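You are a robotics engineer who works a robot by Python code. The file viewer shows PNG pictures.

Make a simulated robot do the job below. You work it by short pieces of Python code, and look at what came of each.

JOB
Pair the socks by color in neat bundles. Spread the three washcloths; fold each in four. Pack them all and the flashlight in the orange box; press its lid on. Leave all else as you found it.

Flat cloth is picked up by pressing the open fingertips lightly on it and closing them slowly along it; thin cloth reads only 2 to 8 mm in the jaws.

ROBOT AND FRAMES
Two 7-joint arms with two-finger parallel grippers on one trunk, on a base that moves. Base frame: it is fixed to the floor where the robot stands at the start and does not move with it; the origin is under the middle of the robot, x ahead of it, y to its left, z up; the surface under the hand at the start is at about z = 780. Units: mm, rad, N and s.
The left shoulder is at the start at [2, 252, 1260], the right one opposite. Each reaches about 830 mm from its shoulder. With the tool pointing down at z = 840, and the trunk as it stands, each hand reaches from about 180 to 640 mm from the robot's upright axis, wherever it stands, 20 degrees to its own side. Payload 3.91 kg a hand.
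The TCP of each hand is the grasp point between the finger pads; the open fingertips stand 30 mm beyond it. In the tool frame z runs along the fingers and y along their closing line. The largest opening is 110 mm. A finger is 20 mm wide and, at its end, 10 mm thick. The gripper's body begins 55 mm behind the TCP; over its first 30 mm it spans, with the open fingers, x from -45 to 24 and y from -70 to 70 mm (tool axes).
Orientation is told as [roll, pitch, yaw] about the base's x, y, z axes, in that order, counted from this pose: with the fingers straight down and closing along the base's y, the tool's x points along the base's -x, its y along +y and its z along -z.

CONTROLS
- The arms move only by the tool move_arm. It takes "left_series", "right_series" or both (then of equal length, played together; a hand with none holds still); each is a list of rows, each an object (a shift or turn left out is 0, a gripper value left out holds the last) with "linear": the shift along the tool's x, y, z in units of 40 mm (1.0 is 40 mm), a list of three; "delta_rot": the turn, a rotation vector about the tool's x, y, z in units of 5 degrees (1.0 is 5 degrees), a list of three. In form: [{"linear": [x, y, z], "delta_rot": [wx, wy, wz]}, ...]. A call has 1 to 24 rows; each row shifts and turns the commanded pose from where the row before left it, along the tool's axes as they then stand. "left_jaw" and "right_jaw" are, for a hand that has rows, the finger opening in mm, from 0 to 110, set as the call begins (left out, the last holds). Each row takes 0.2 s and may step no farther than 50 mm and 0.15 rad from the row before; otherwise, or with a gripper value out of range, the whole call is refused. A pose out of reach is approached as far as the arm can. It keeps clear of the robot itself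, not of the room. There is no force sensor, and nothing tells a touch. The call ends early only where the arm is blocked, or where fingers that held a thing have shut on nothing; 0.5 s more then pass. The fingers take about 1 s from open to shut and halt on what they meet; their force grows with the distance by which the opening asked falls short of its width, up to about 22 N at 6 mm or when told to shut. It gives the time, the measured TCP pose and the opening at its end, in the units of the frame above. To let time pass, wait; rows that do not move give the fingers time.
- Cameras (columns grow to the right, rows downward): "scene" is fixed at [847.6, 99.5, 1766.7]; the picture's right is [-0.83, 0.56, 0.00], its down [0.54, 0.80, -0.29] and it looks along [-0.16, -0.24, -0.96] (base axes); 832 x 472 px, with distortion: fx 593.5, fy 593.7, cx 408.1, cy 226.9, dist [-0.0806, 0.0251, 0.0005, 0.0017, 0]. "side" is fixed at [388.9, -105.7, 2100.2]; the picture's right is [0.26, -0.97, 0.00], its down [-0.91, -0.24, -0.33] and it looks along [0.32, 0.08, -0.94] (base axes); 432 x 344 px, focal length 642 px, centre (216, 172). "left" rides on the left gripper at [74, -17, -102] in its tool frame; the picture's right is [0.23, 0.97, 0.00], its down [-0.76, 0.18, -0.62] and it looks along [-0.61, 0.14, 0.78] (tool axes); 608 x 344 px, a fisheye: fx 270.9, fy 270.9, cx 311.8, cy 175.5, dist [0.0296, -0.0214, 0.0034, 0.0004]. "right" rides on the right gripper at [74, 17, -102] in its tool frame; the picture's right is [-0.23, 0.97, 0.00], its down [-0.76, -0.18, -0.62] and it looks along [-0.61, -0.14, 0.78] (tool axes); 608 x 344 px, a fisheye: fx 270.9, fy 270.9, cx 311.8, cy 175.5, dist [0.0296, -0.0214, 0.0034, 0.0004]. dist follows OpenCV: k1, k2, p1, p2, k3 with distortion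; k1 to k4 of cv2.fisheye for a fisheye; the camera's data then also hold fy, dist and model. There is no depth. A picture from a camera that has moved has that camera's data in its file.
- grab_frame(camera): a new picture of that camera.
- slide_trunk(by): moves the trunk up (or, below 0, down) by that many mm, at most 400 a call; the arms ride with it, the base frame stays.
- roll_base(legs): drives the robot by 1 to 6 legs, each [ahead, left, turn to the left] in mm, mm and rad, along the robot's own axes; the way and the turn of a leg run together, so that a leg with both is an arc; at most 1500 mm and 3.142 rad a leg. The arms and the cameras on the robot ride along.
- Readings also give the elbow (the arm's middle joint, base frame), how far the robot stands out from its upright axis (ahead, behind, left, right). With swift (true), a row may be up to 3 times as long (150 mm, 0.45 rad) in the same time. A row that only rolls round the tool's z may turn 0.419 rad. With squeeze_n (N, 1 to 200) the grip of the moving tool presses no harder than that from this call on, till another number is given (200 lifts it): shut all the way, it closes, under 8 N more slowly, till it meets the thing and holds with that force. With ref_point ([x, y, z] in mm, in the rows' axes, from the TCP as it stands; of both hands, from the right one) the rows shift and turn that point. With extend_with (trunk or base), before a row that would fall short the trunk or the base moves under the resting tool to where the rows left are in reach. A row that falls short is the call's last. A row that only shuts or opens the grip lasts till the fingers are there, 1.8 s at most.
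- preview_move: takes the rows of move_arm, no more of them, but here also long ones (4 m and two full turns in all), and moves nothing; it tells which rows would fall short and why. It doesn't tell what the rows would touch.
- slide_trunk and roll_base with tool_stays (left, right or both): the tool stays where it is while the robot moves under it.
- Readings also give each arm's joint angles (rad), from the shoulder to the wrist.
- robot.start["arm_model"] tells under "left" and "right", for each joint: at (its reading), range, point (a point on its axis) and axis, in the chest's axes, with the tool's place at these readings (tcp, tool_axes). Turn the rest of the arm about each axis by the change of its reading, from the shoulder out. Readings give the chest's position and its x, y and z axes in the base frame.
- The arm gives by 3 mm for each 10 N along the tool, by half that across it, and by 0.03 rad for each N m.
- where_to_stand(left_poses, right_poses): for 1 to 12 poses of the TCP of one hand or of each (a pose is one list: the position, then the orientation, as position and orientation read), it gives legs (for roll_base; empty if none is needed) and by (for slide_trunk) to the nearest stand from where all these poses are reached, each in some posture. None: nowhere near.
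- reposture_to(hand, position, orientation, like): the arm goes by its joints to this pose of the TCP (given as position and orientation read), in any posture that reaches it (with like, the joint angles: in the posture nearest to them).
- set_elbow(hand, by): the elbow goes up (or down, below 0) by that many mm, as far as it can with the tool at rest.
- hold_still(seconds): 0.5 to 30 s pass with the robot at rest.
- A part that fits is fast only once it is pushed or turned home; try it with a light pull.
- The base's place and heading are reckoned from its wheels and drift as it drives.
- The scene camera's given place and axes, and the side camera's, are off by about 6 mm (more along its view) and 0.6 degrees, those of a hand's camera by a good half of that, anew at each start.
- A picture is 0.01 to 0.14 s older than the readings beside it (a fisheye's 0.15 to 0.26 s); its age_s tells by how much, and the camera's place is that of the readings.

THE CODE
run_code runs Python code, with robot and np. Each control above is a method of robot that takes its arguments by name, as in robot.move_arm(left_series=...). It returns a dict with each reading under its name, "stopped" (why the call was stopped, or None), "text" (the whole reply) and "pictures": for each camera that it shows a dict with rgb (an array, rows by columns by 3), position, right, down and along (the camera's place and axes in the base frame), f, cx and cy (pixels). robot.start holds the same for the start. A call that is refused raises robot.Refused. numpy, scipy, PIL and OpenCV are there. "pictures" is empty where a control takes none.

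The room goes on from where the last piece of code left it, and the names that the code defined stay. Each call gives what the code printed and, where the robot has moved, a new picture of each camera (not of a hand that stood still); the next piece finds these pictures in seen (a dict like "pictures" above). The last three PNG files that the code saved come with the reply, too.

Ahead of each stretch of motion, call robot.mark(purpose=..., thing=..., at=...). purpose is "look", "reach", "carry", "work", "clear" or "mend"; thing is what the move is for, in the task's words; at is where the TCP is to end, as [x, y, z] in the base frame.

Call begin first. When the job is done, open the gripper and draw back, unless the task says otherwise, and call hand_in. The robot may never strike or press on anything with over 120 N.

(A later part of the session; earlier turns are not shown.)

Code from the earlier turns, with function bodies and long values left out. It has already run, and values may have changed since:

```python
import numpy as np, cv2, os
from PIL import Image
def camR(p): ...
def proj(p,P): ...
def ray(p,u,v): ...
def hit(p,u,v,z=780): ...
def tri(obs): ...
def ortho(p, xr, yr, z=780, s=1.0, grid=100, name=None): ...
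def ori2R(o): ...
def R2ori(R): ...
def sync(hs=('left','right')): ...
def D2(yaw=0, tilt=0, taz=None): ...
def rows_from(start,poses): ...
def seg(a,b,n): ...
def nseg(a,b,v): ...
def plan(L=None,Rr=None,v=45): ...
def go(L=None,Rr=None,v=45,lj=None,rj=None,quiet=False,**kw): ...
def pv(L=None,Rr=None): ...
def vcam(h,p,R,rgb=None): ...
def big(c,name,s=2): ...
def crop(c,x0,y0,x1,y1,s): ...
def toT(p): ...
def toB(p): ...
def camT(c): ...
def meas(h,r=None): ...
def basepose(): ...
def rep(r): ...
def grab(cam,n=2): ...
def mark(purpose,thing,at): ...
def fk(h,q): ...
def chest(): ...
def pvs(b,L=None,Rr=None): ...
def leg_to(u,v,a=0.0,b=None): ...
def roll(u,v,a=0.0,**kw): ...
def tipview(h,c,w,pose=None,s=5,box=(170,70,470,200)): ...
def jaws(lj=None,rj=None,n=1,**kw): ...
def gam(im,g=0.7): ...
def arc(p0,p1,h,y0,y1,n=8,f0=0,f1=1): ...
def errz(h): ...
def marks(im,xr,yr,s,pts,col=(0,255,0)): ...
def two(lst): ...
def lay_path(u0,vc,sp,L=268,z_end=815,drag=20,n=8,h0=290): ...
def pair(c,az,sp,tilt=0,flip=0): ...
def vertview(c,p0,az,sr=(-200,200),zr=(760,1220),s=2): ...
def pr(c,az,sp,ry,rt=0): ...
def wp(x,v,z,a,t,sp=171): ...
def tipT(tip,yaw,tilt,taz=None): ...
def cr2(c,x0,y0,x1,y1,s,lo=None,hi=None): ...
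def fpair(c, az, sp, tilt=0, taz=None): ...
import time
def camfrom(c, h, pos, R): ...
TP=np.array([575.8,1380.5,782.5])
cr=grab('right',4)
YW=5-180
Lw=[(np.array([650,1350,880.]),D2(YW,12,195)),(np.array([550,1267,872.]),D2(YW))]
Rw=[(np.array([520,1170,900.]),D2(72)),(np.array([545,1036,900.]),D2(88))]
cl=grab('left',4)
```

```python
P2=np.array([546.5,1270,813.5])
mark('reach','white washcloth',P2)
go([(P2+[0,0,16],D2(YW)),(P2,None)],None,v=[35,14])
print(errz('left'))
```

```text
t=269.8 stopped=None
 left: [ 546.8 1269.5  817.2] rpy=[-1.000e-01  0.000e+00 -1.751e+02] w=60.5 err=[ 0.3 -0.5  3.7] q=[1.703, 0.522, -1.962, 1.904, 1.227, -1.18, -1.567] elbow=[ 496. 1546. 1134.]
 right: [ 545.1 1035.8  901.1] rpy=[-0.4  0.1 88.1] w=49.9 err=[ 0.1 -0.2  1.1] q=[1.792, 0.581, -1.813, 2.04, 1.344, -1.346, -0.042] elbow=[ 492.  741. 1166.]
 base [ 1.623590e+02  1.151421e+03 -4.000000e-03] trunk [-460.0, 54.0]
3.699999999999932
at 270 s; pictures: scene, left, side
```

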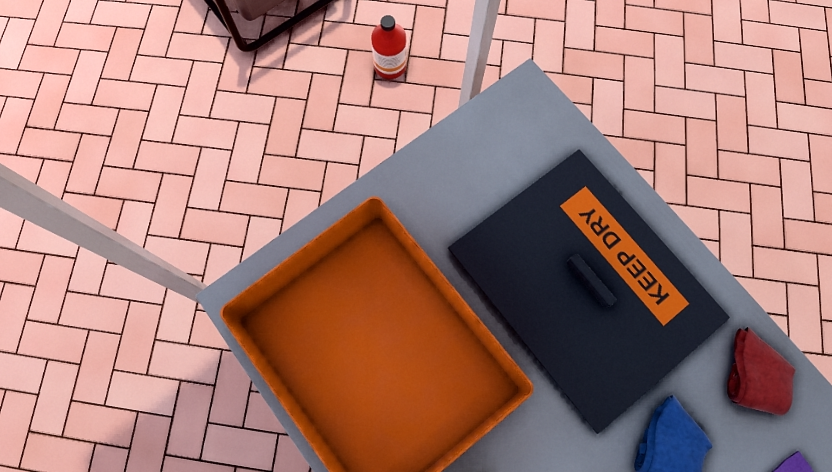

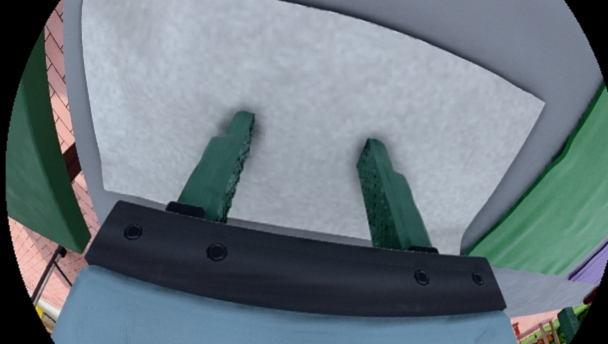

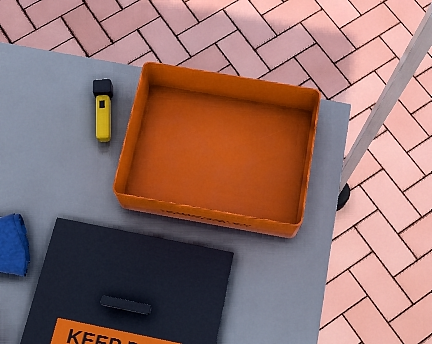

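```python
mark('work','white washcloth',P2)
jaws(0,None)
cl=grab('left',4); big(cl,'l.png'); cr=grab('right',4); Image.fromarray(gam(cr2(cr,250,130,400,245,8),0.7)[::-1,::-1].copy()).save('r.png')
```

```text
t=271.7 stopped=None
 left: [ 546.9 1269.   817.4] rpy=[   0.     0.3 -175.3] w=10.1 err=[ 0.4 -1.   3.9] q=[1.703, 0.524, -1.962, 1.909, 1.218, -1.178, -1.564] elbow=[ 496. 1546. 1134.]
 right: [ 545.1 1035.7  901. ] rpy=[-0.3  0.1 88. ] w=49.9 err=[ 0.1 -0.3  1. ] q=[1.792, 0.581, -1.813, 2.04, 1.344, -1.346, -0.042] elbow=[ 492.  741. 1166.]
 base [ 1.623590e+02  1.151421e+03 -4.000000e-03] trunk [-460.0, 54.0]
at 272 s; pictures: scene, left, side, l.png, r.png
```

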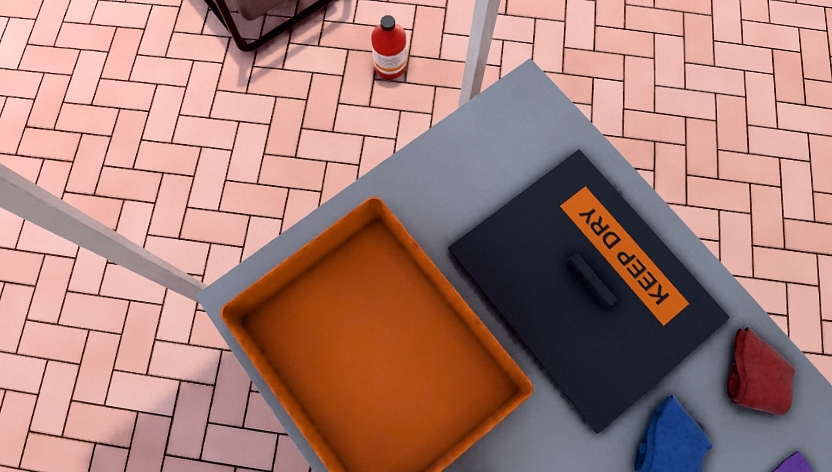

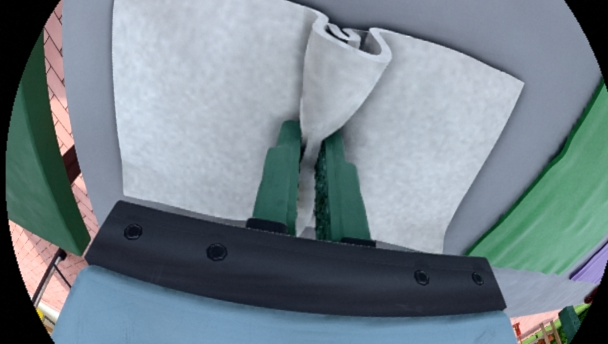

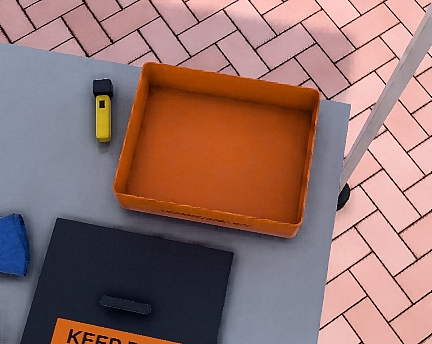

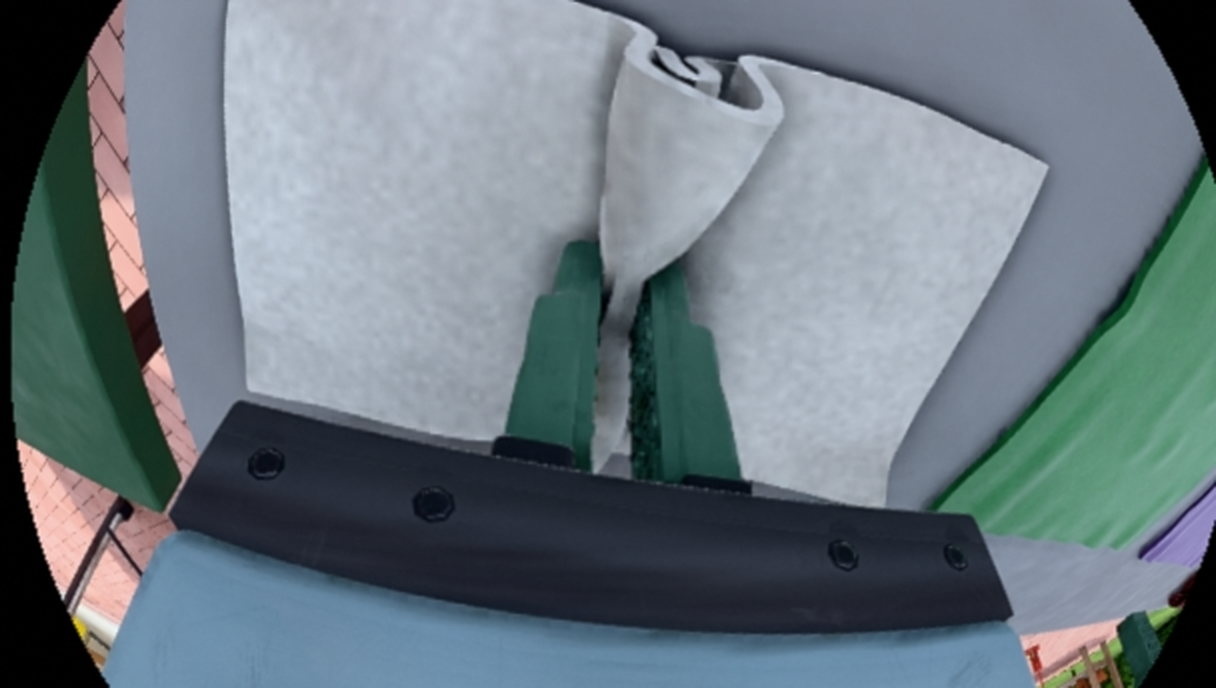

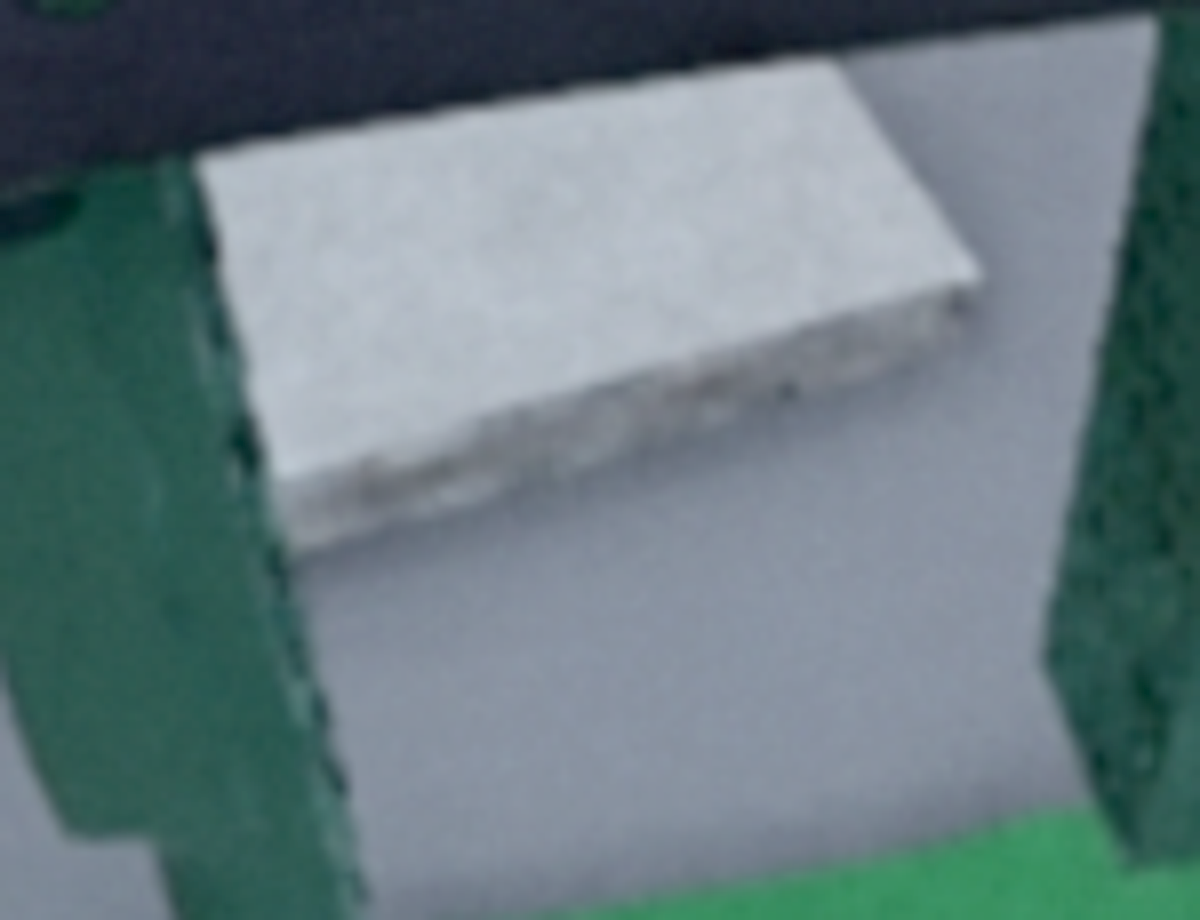

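```python
Lw=[(P2+[0,0,50],D2(YW)),(P2+[0,-4,100],D2(YW)),(np.array([546,1255,948.]),D2(-178))]
Rw=[(np.array([550,1000,900.]),D2(88)),(np.array([555,965,900.]),D2(88)),(np.array([560,935,900.]),D2(88))]
mark('work','white washcloth',Lw[-1][0])
go(Lw,Rw,v=22)
time.sleep(1)
cl=grab('left',4); big(cl,'l.png'); cr=grab('right',4); big(cr,'r.png')
```

```text
t=273.7 stopped=None
 left: [ 546.1 1254.4  950.3] rpy=[   0.     0.2 -177.8] w=9.6 err=[ 0.1 -0.6  2.3] q=[1.934, 0.552, -1.808, 2.066, 1.485, -1.363, -1.58] elbow=[ 501. 1553. 1206.]
 right: [560.5 934.3 901.1] rpy=[-0.2  0.  88. ] w=49.9 err=[ 0.5 -0.7  1.1] q=[1.829, 0.866, -1.848, 2.075, 1.358, -1.304, -0.293] elbow=[ 437.  665. 1178.]
 base [ 1.623590e+02  1.151421e+03 -4.000000e-03] trunk [-460.0, 54.0]
at 276 s; pictures: scene, right, left, side, l.png, r.png
```

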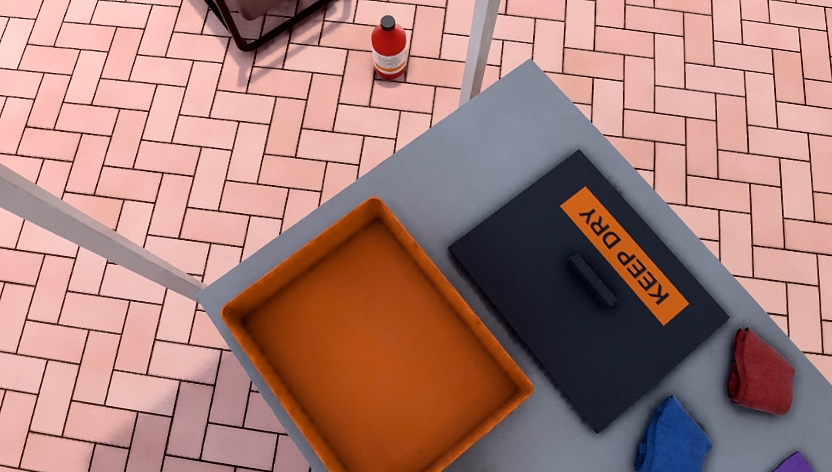

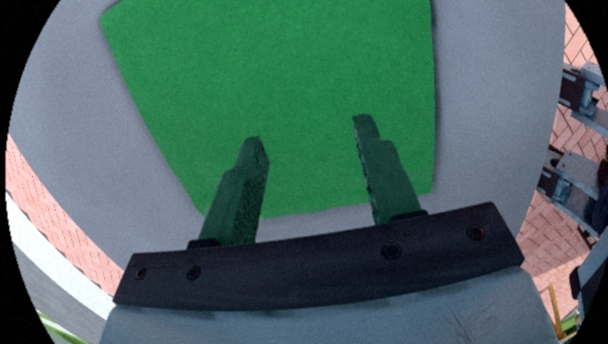

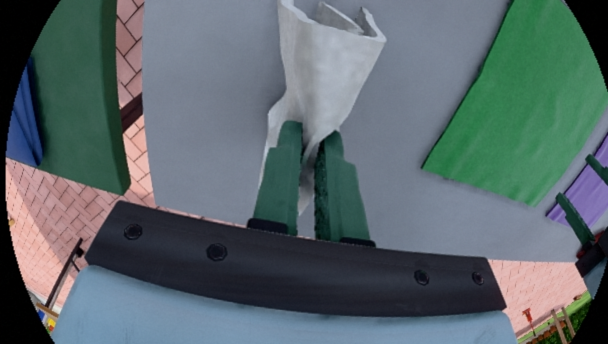

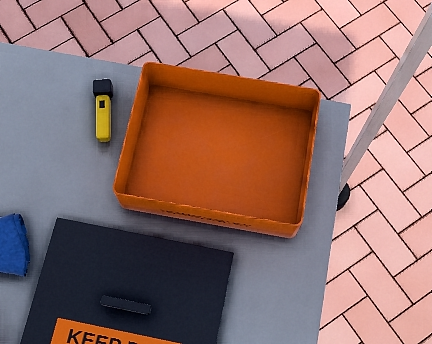

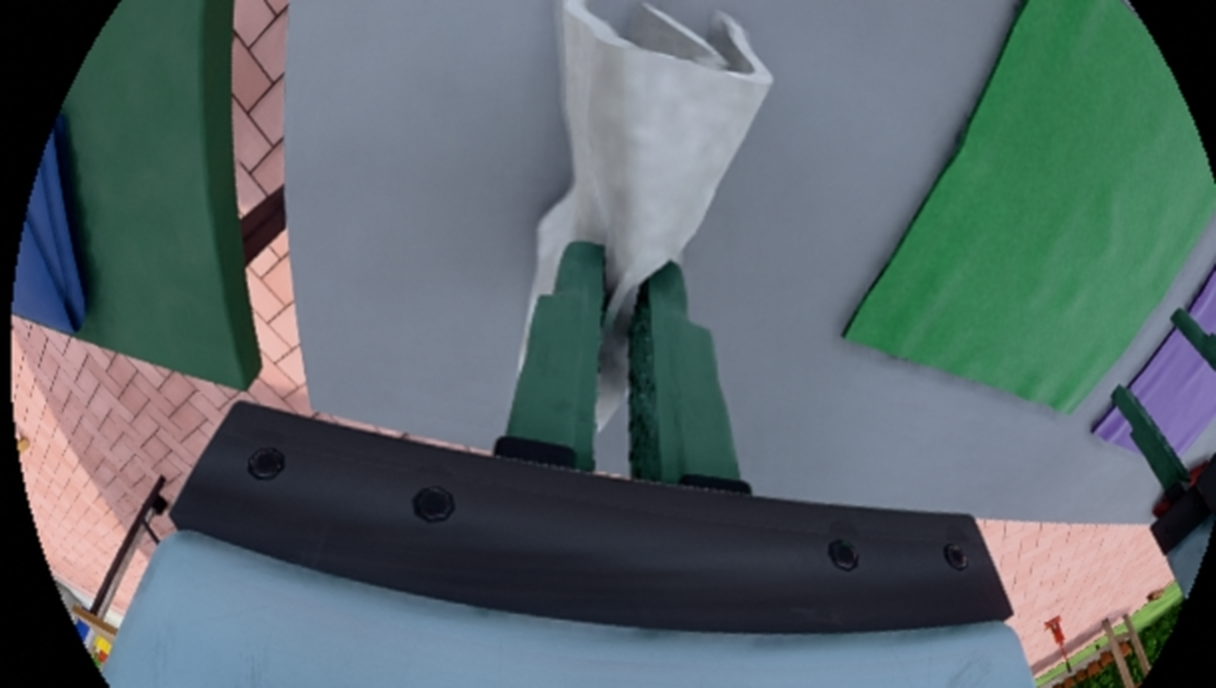

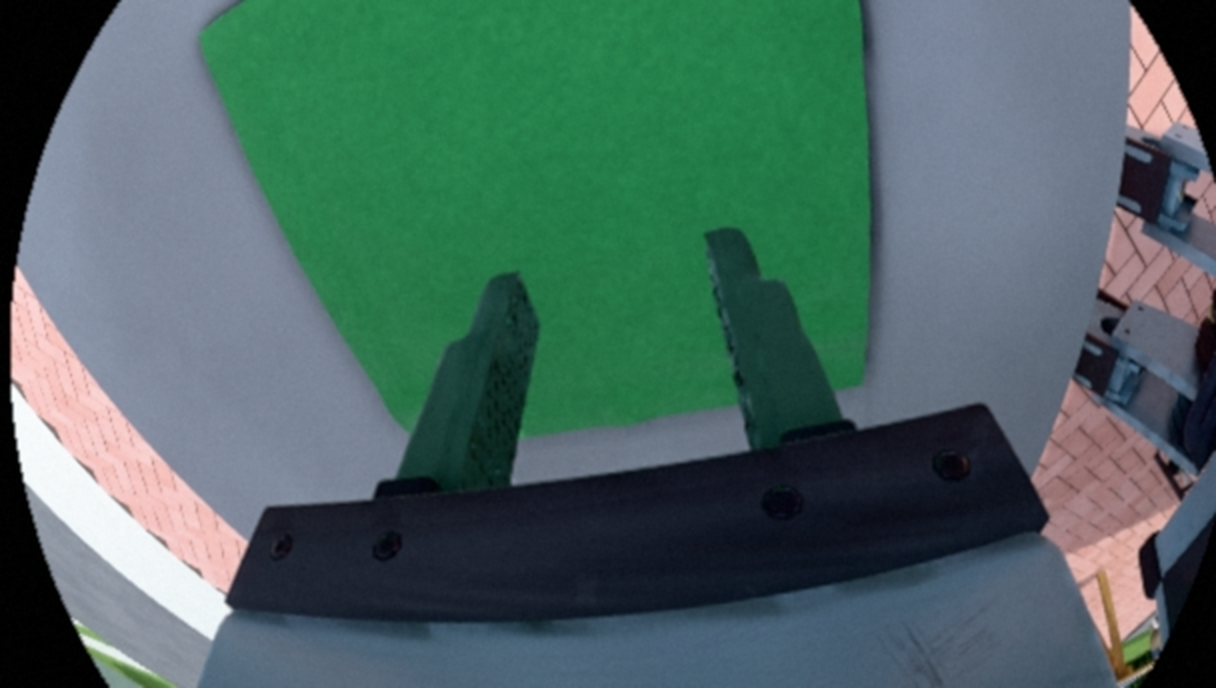

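```python
def laypath(end,az,yaw,z0=826,tilt=20,L=120):
    # end: (u,v) of fingertips at the end; the cloth trails toward azimuth az
    d=np.array([np.cos(np.radians(az)),np.sin(np.radians(az)),0]); e=np.array([end[0],end[1],0.])
    P=[(1.0,114,0),(0.82,93,0.1),(0.6,71,0.3),(0.38,47,0.5),(0.17,23,0.75),(0,0,1)]
    return [tipT(e+d*L*a+[0,0,z0-30+h],yaw,tilt*t,az) for a,h,t in P]
Lw=laypath((545,1128),90,-180,z0=829)
r=pv(Lw)
if 'every row' in r['text']:
    mark('work','white washcloth',Lw[-1][0])
    go(Lw,None,v=22)
    cl=grab('left',4); big(cl,'l.png'); cr=grab('right',4); big(cr,'r.png')
```

```text
every row is in reach
t=278.2 stopped=None
 left: [ 544.4 1117.5  829.7] rpy=[-19.9   0.2 179.6] w=9.4 err=[-0.6 -0.2  2.5] q=[1.716, -0.126, -1.981, 1.401, 1.447, -1.51, -1.555] elbow=[ 520. 1335. 1134.]
 right: [561.2 934.2 901.1] rpy=[-0.2  0.1 88. ] w=49.9 err=[ 1.2 -0.8  1.1] q=[1.824, 0.862, -1.85, 2.068, 1.358, -1.302, -0.297] elbow=[ 437.  666. 1179.]
 base [ 1.623590e+02  1.151421e+03 -4.000000e-03] trunk [-460.0, 54.0]
at 278 s; pictures: scene, left, side, l.png, r.png
```

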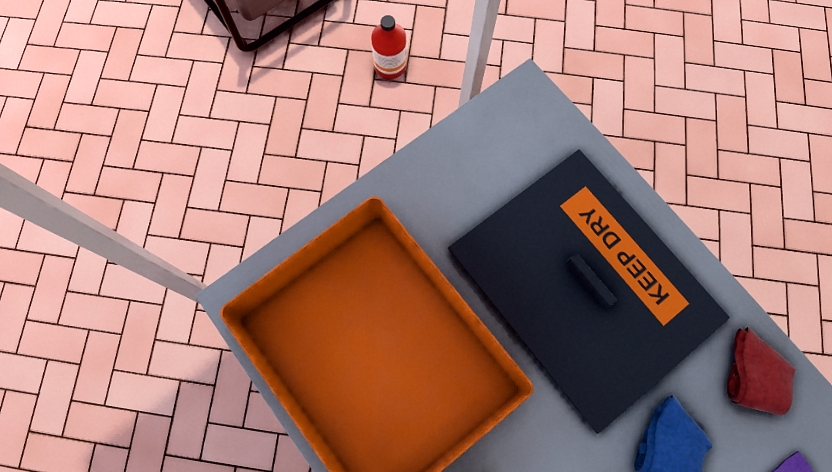

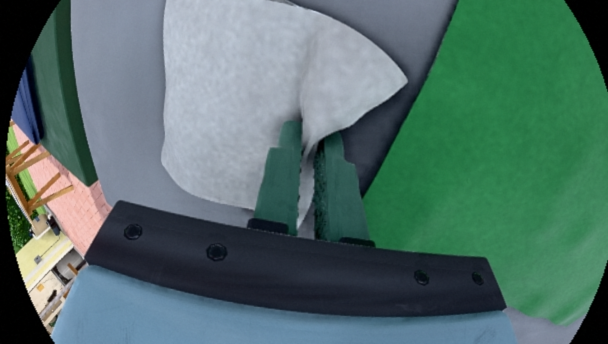

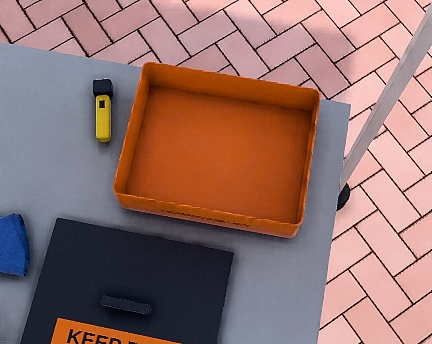

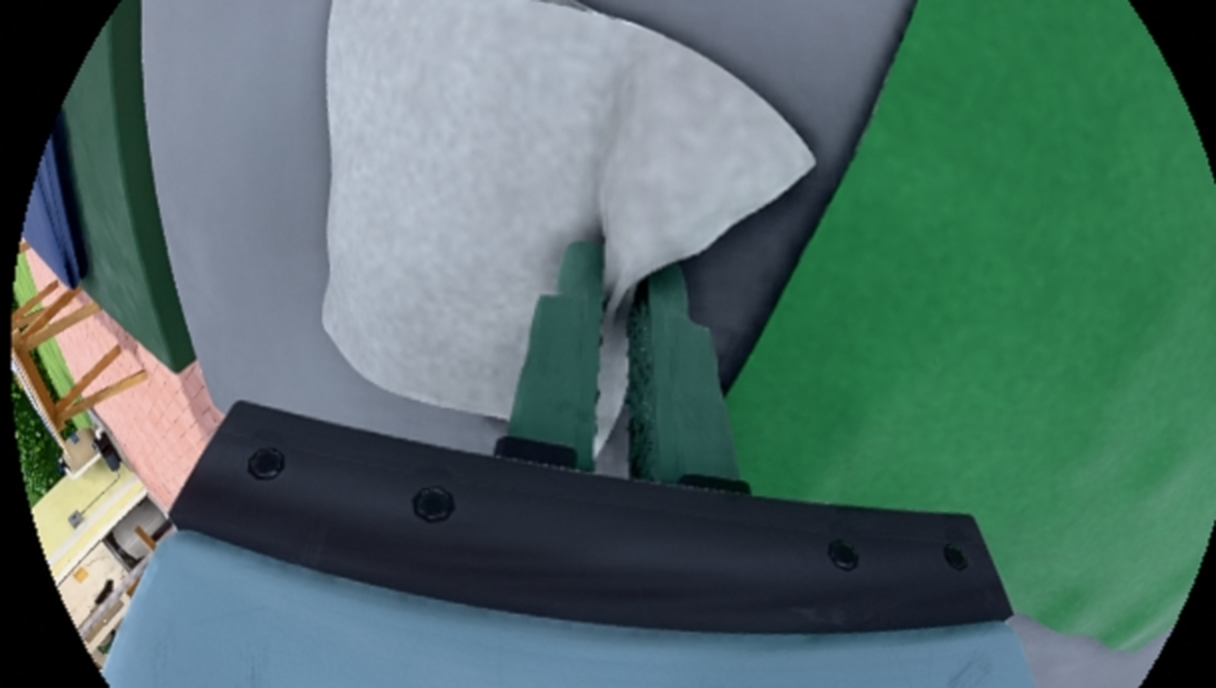

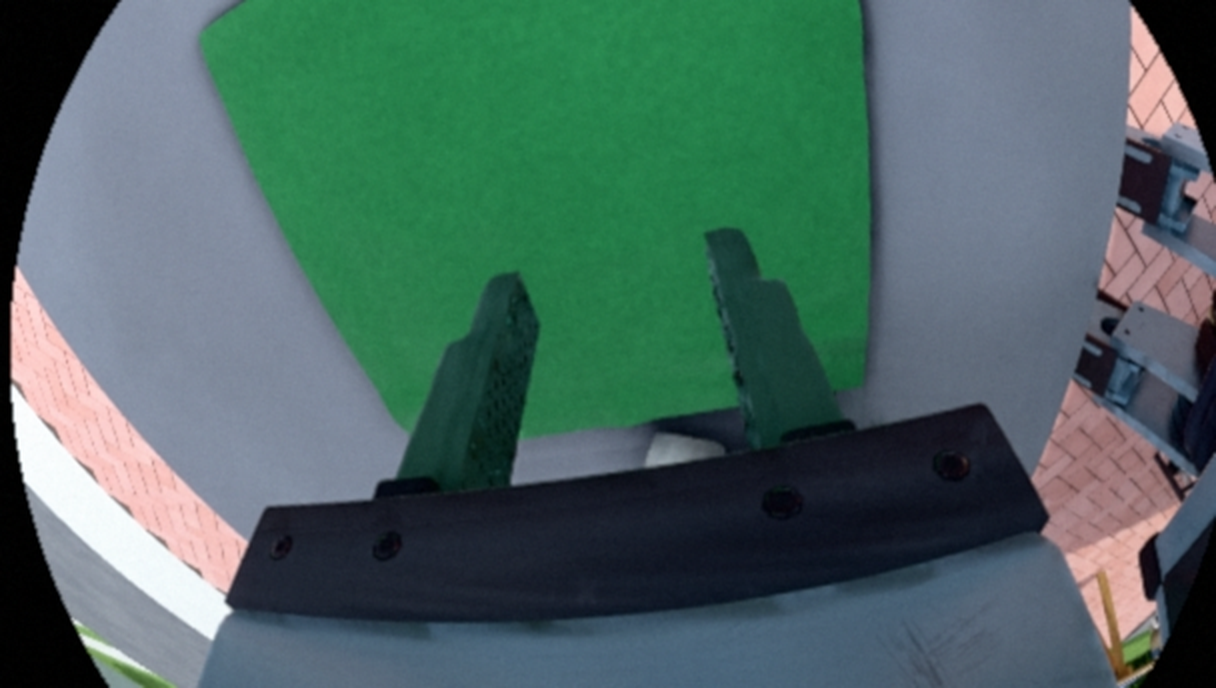

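```python
e=np.array([545,1128,799.])
Lw=[tipT(e+[0,-1,1],-180,20,90),tipT(e+[0,-3,3],-180,20,90),tipT(e+[0,-4,7],-180,18,90),tipT(e+[0,-2,40],-175,12,90),tipT(e+[10,25,75],-140,4,90),(np.array([575,1190,915.]),D2(-95))]
mark('clear','white washcloth',Lw[-1][0])
go(Lw,None,v=40,lj=50)
cl=grab('left',4); big(cl,'l.png'); a=ortho(cl,(420,700),(1060,1320),797,3,20,'o.png')
```

```text
t=281.7 stopped=None
 left: [ 575.5 1189.3  916.9] rpy=[  0.    0.2 -95.1] w=49.9 err=[ 0.5 -0.7  1.9] q=[1.794, 0.342, -1.744, 1.813, 1.422, -1.396, -0.164] elbow=[ 522. 1488. 1166.]
 right: [561.3 934.3 901.1] rpy=[-0.2  0.1 88. ] w=49.9 err=[ 1.3 -0.7  1.1] q=[1.824, 0.862, -1.85, 2.07, 1.358, -1.302, -0.295] elbow=[ 437.  666. 1179.]
 base [ 1.623590e+02  1.151421e+03 -4.000000e-03] trunk [-460.0, 54.0]
at 282 s; pictures: scene, left, side, l.png, o.png
```

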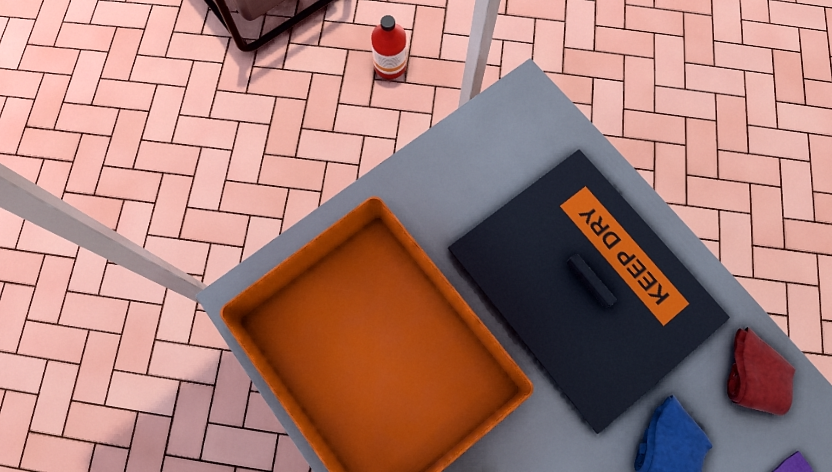

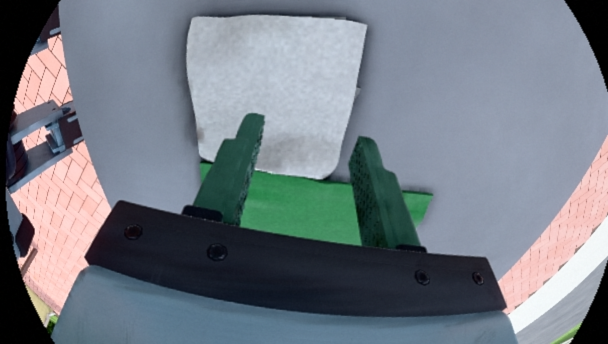

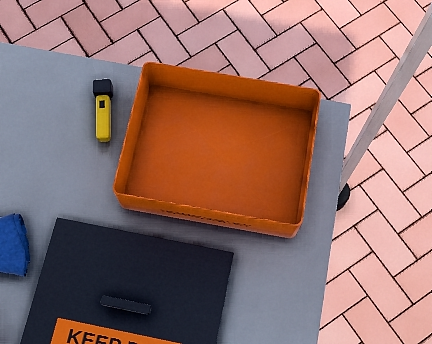

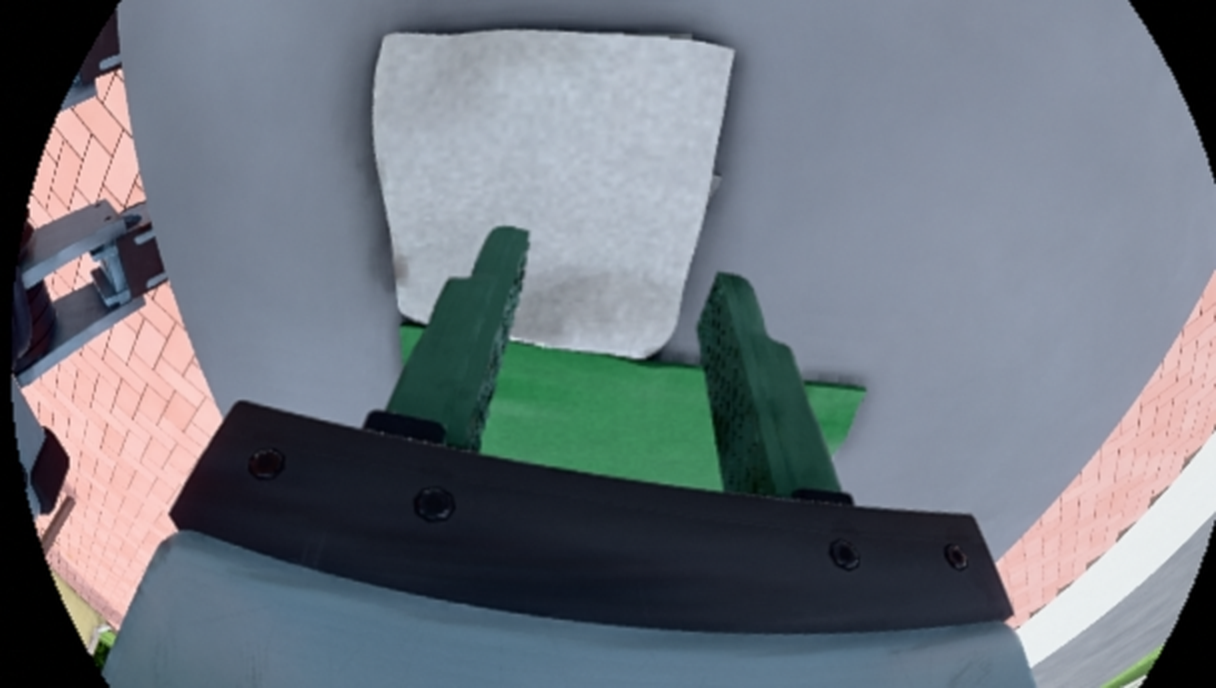

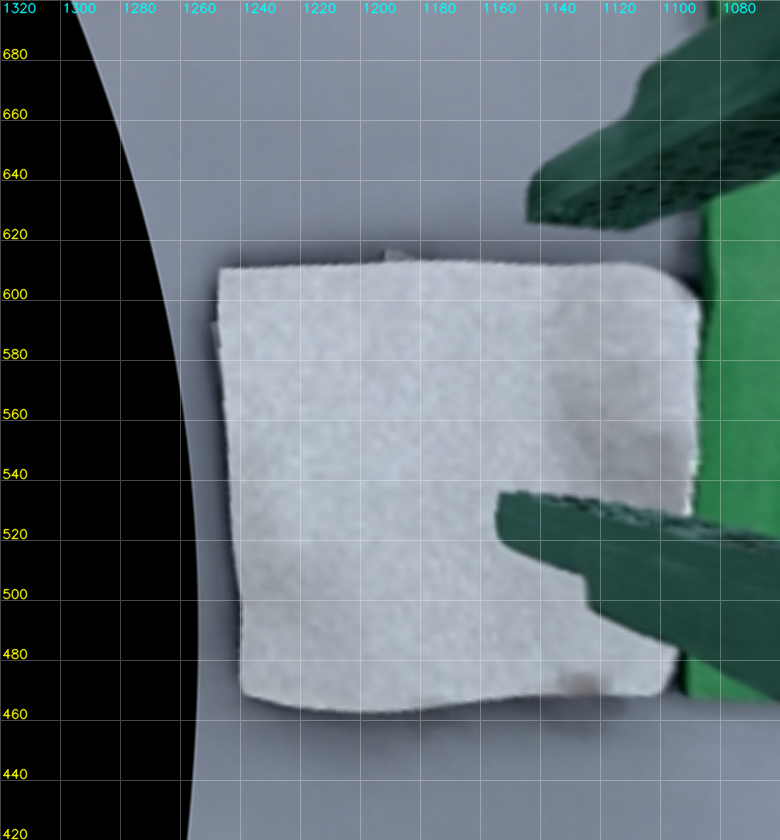

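```python
W=[tipT([625,1255,850],-115,22,235),tipT([640,1268,816],-140,42,220)]
r=pv(W)
if 'every row' in r['text']:
    mark('look','white washcloth',W[-1][0])
    go(W,None,v=45,lj=100)
    cl2=grab('left',10); big(cl2,'l.png')
    Image.fromarray(gam(cr2(cl2,205,85,425,205,7),0.7)[::-1,::-1].copy()).save('r.png')
```

```text
every row is in reach
t=283.6 stopped=None
 left: [ 655.9 1280.7  840.5] rpy=[   0.5  -42.3 -140.5] w=100.3 err=[ 0.5 -0.2  2.2] q=[1.482, 0.386, -1.501, 0.946, 2.007, -1.536, -1.983] elbow=[ 495. 1501. 1078.]
 right: [561.5 934.2 901.1] rpy=[-0.2  0.1 88. ] w=49.9 err=[ 1.5 -0.8  1.1] q=[1.824, 0.862, -1.85, 2.068, 1.356, -1.302, -0.295] elbow=[ 437.  666. 1179.]
 base [ 1.623590e+02  1.151421e+03 -4.000000e-03] trunk [-460.0, 54.0]
at 284 s; pictures: scene, left, side, l.png, r.png
```

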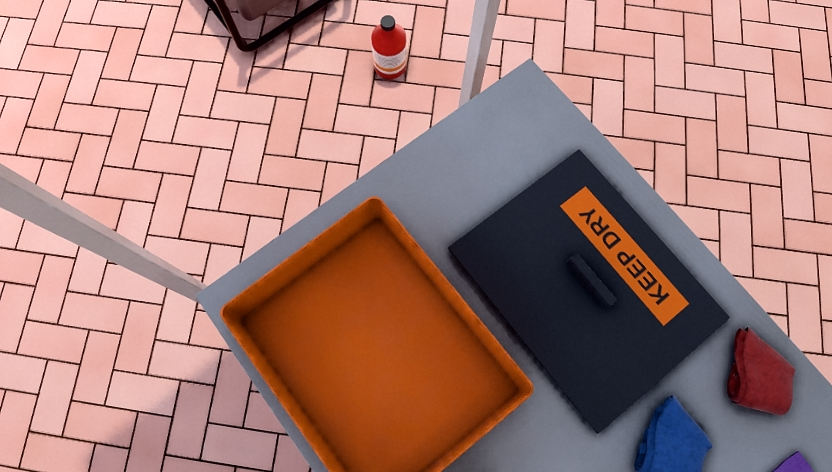

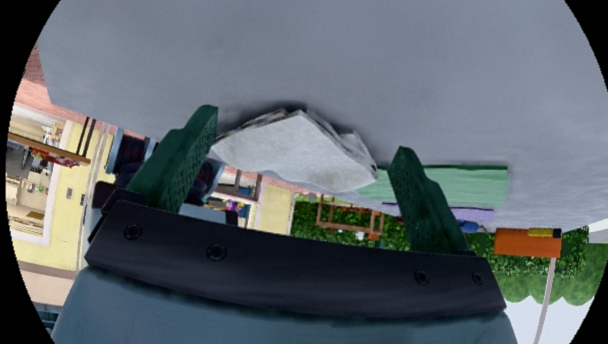

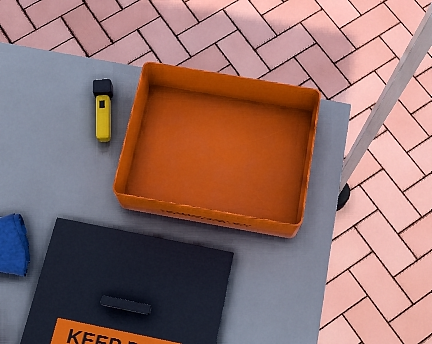

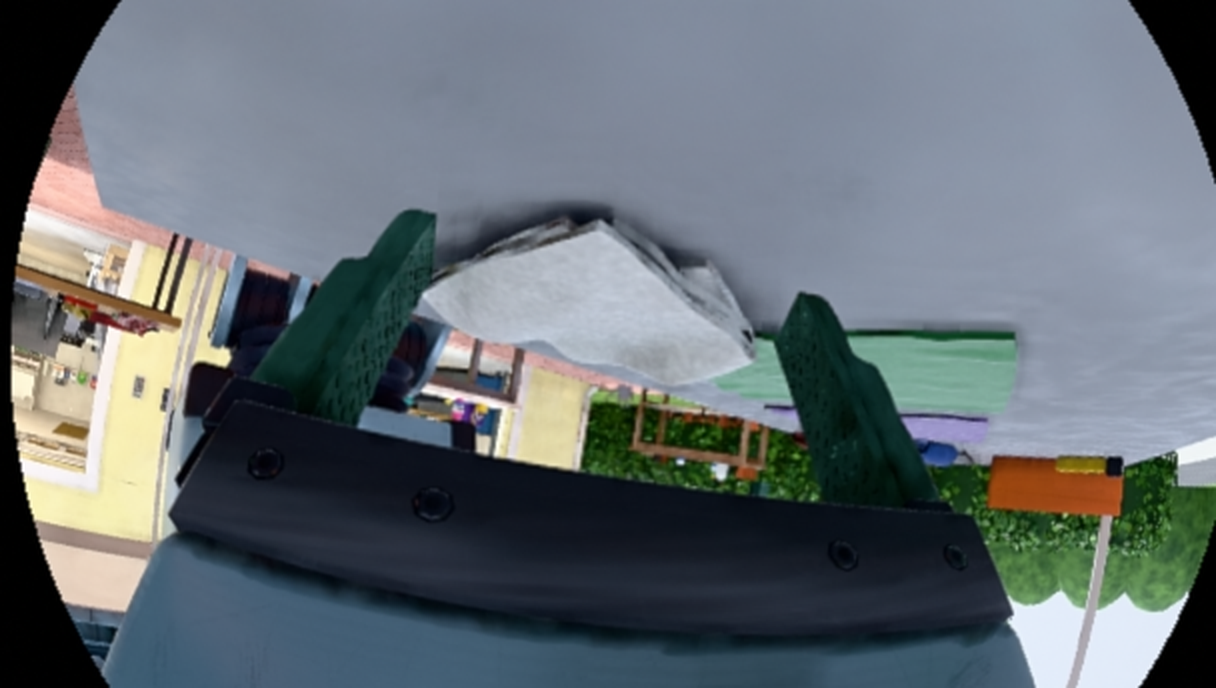

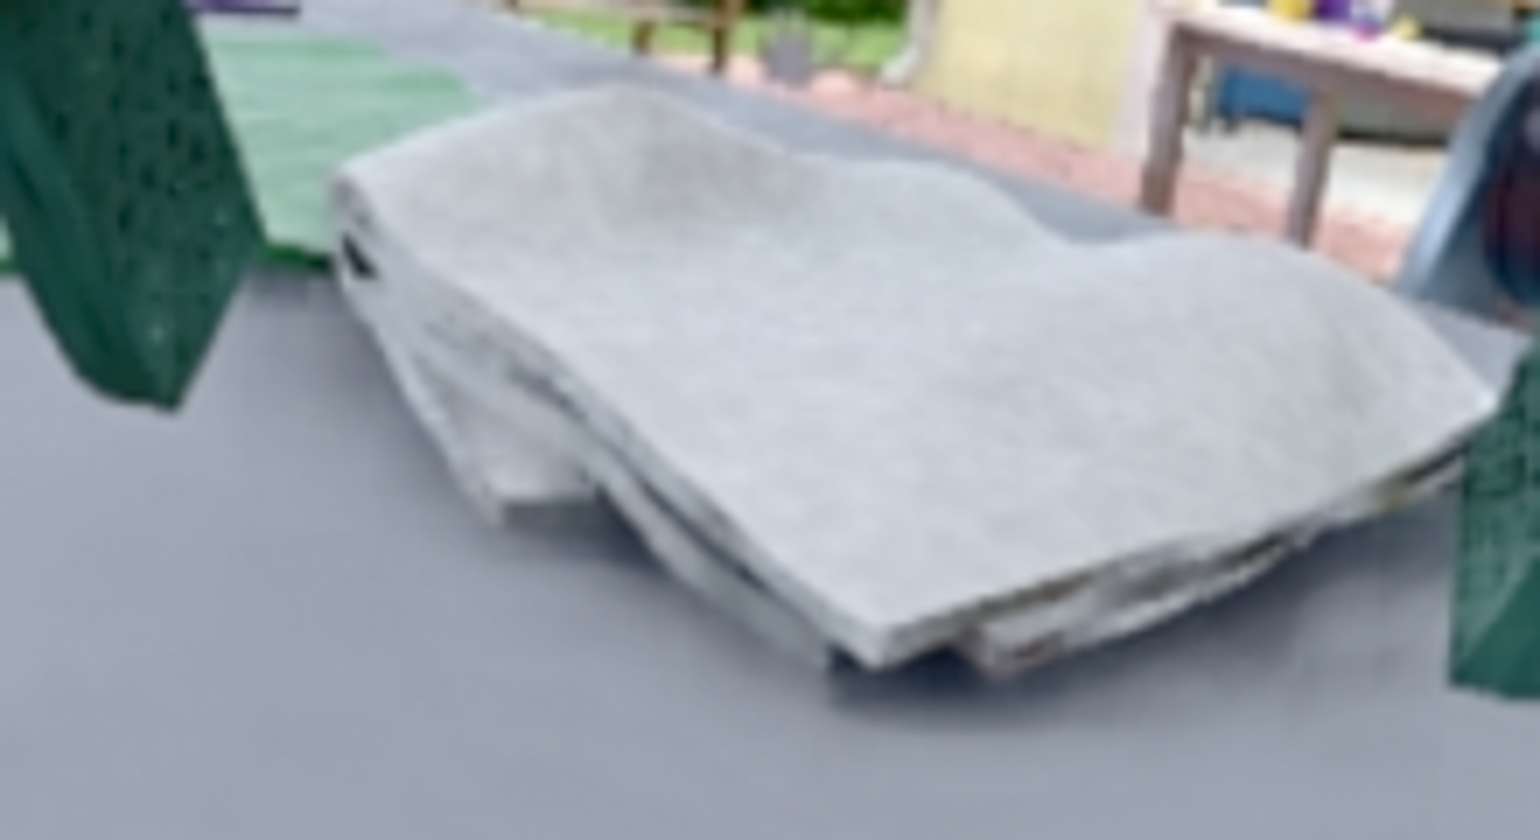

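```python
for px in [(825,665),(990,650),(495,505),(880,640)]:
    x=425-px[0]/7; y=205-px[1]/7
    print(px,[hit(cl2,x,y,z).round(0)[:2].tolist() for z in (783,789,795,801)])
cr=grab('right',3); ortho(cr,(400,800),(760,1160),782,2,50,'o.png')
SP=225
seq=[fpair([600,942,885],-2,SP),fpair([600,942,810],-2,SP),fpair([600,935,950],0,SP),fpair([490,932,824],0,SP,20)]
pv(*two(seq));
```

```text
(825, 665) [[600.0, 1235.0], [610.0, 1245.0], [620.0, 1255.0], [630.0, 1265.0]]
(990, 650) [[578.0, 1240.0], [590.0, 1250.0], [601.0, 1259.0], [613.0, 1269.0]]
(495, 505) [[609.0, 1180.0], [618.0, 1194.0], [628.0, 1208.0], [637.0, 1222.0]]
(880, 640) [[589.0, 1232.0], [600.0, 1243.0], [610.0, 1253.0], [621.0, 1263.0]]
every row is in reach
at 284 s; pictures: scene, side, o.png
```

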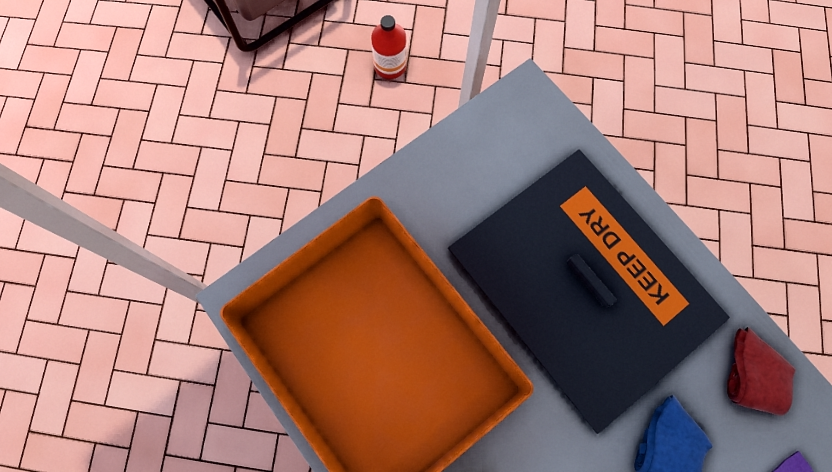

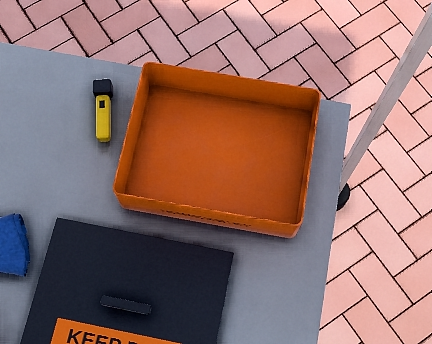

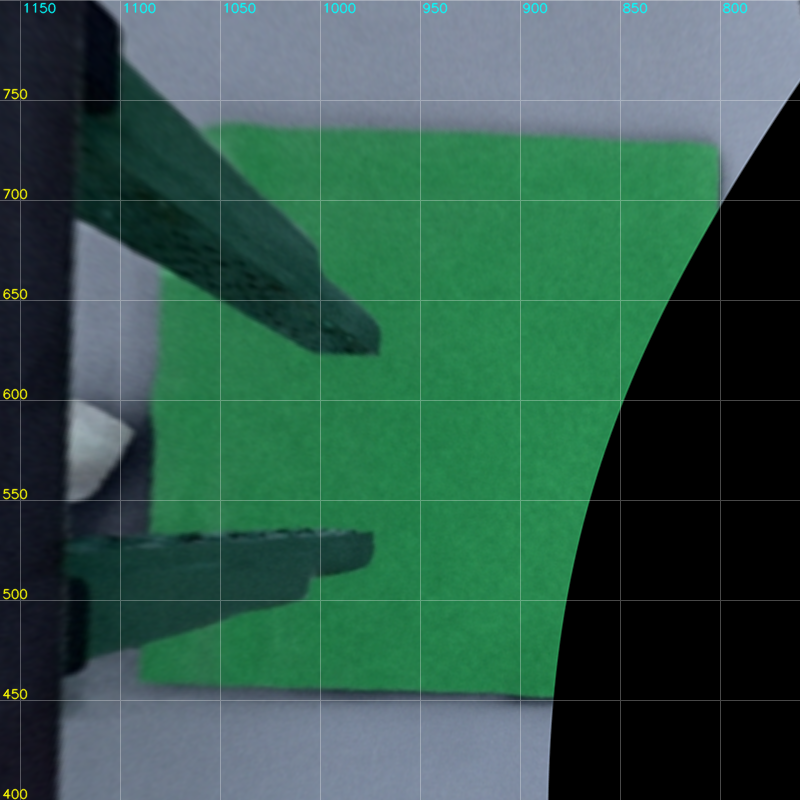

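```python
h=fpair([596,946,880],-2,SP)
mark('reach','green washcloth',h[0][0])
go([(np.array([630,1200,895.]),D2(-110,15,220)),h[0]],[(np.array([580,880,892.]),D2(88)),h[1]],v=45,lj=50,rj=50)
cl=grab('left',3); cr=grab('right',3)
a=ortho(cl,(420,780),(900,1150),785,2.4,20); b=ortho(cr,(420,780),(740,990),782,2.4,20)
Image.fromarray(np.hstack([a,b])).save('o.png')
```

```text
t=286.2 stopped=None
 left: [ 604.  1061.5  884. ] rpy=[  0.1  -0.2 -92.1] w=49.7 err=[0.  0.6 2.5] q=[1.766, -0.075, -1.81, 1.311, 1.496, -1.314, -0.194] elbow=[ 528. 1350. 1153.]
 right: [589.7 831.6 879.4] rpy=[-0.   0.2 88. ] w=49.9 err=[1.7 0.5 0.9] q=[1.794, 1.056, -1.857, 1.916, 1.382, -1.236, -0.639] elbow=[ 387.  624. 1176.]
 base [ 1.623590e+02  1.151421e+03 -4.000000e-03] trunk [-460.0, 54.0]
at 286 s; pictures: scene, right, left, side, o.png
```

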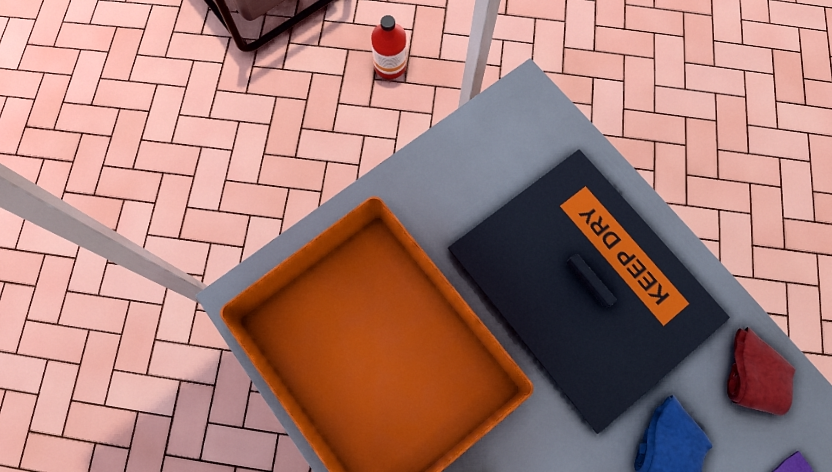

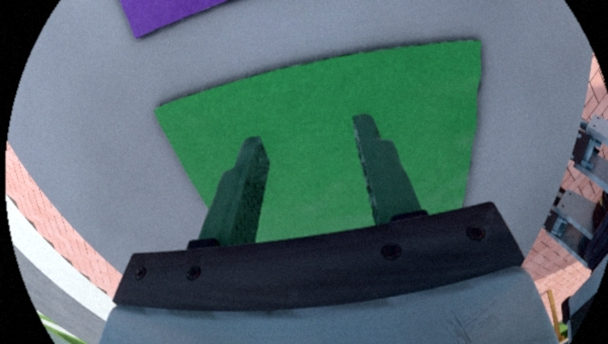

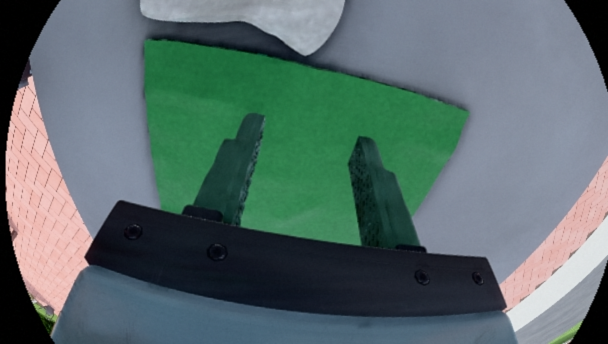

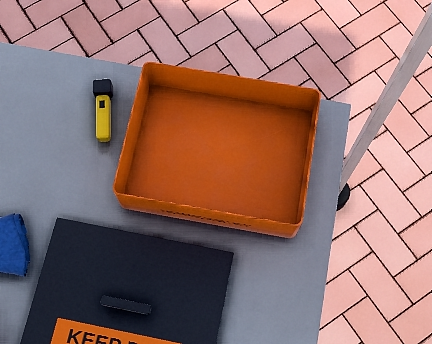

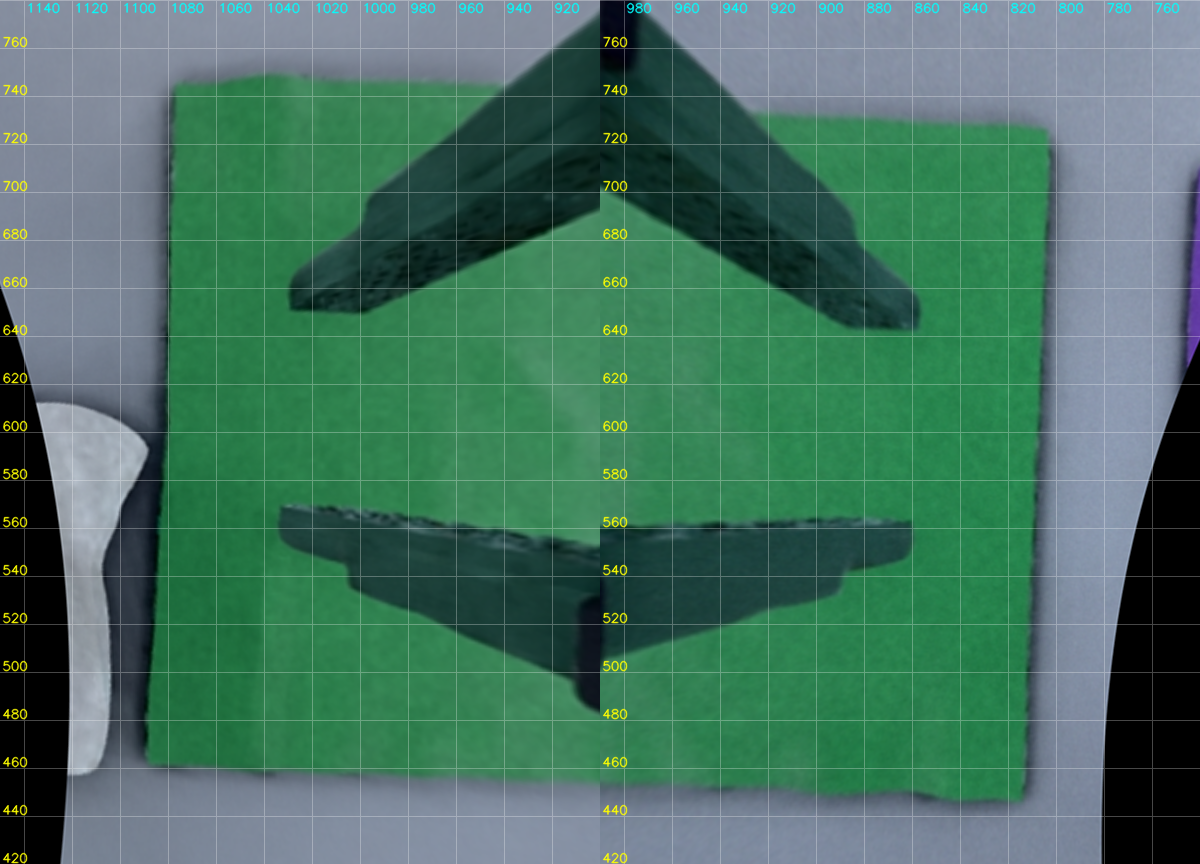

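```python
az=-2.3
PL=np.array([605,1058,809.0]); PR=np.array([587.3,834,807.0])
mark('reach','green washcloth',PL)
go([(PL+[0,0,14],D2(az-90)),(PL,None)],[(PR+[0,0,14],D2(az+90)),(PR,None)],v=[35,14])
eL,eR=errz('left'),errz('right')
if eL>3.8 and eR>2.3:
    mark('work','green washcloth',PL); jaws(0,0)
```

```text
t=287.3 stopped=None
 left: [ 605.3 1057.9  814.1] rpy=[  0.2   0.  -92.1] w=49.4 err=[ 0.3 -0.1  5.1] q=[1.635, -0.129, -1.871, 1.157, 1.424, -1.229, -0.253] elbow=[ 514. 1332. 1111.]
 right: [589.1 833.7 810.2] rpy=[-0.3  0.1 87.5] w=49.7 err=[ 1.8 -0.3  3.2] q=[1.682, 0.981, -1.925, 1.805, 1.3, -1.086, -0.614] elbow=[ 402.  639. 1149.]
 base [ 1.623590e+02  1.151421e+03 -4.000000e-03] trunk [-460.0, 54.0]
t=289.1 stopped=None
 left: [ 605.1 1057.4  814.1] rpy=[  0.5  -0.1 -92.6] w=4.3 err=[ 0.1 -0.6  5.1] q=[1.637, -0.127, -1.869, 1.164, 1.417, -1.227, -0.255] elbow=[ 515. 1333. 1111.]
 right: [588.4 834.2 809.9] rpy=[-0.4  0.  87.4] w=4.3 err=[1.1 0.2 2.9] q=[1.682, 0.983, -1.923, 1.81, 1.295, -1.086, -0.609] elbow=[ 401.  639. 1149.]
 base [ 1.623590e+02  1.151421e+03 -4.000000e-03] trunk [-460.0, 54.0]
at 289 s; pictures: scene, right, left, side
```

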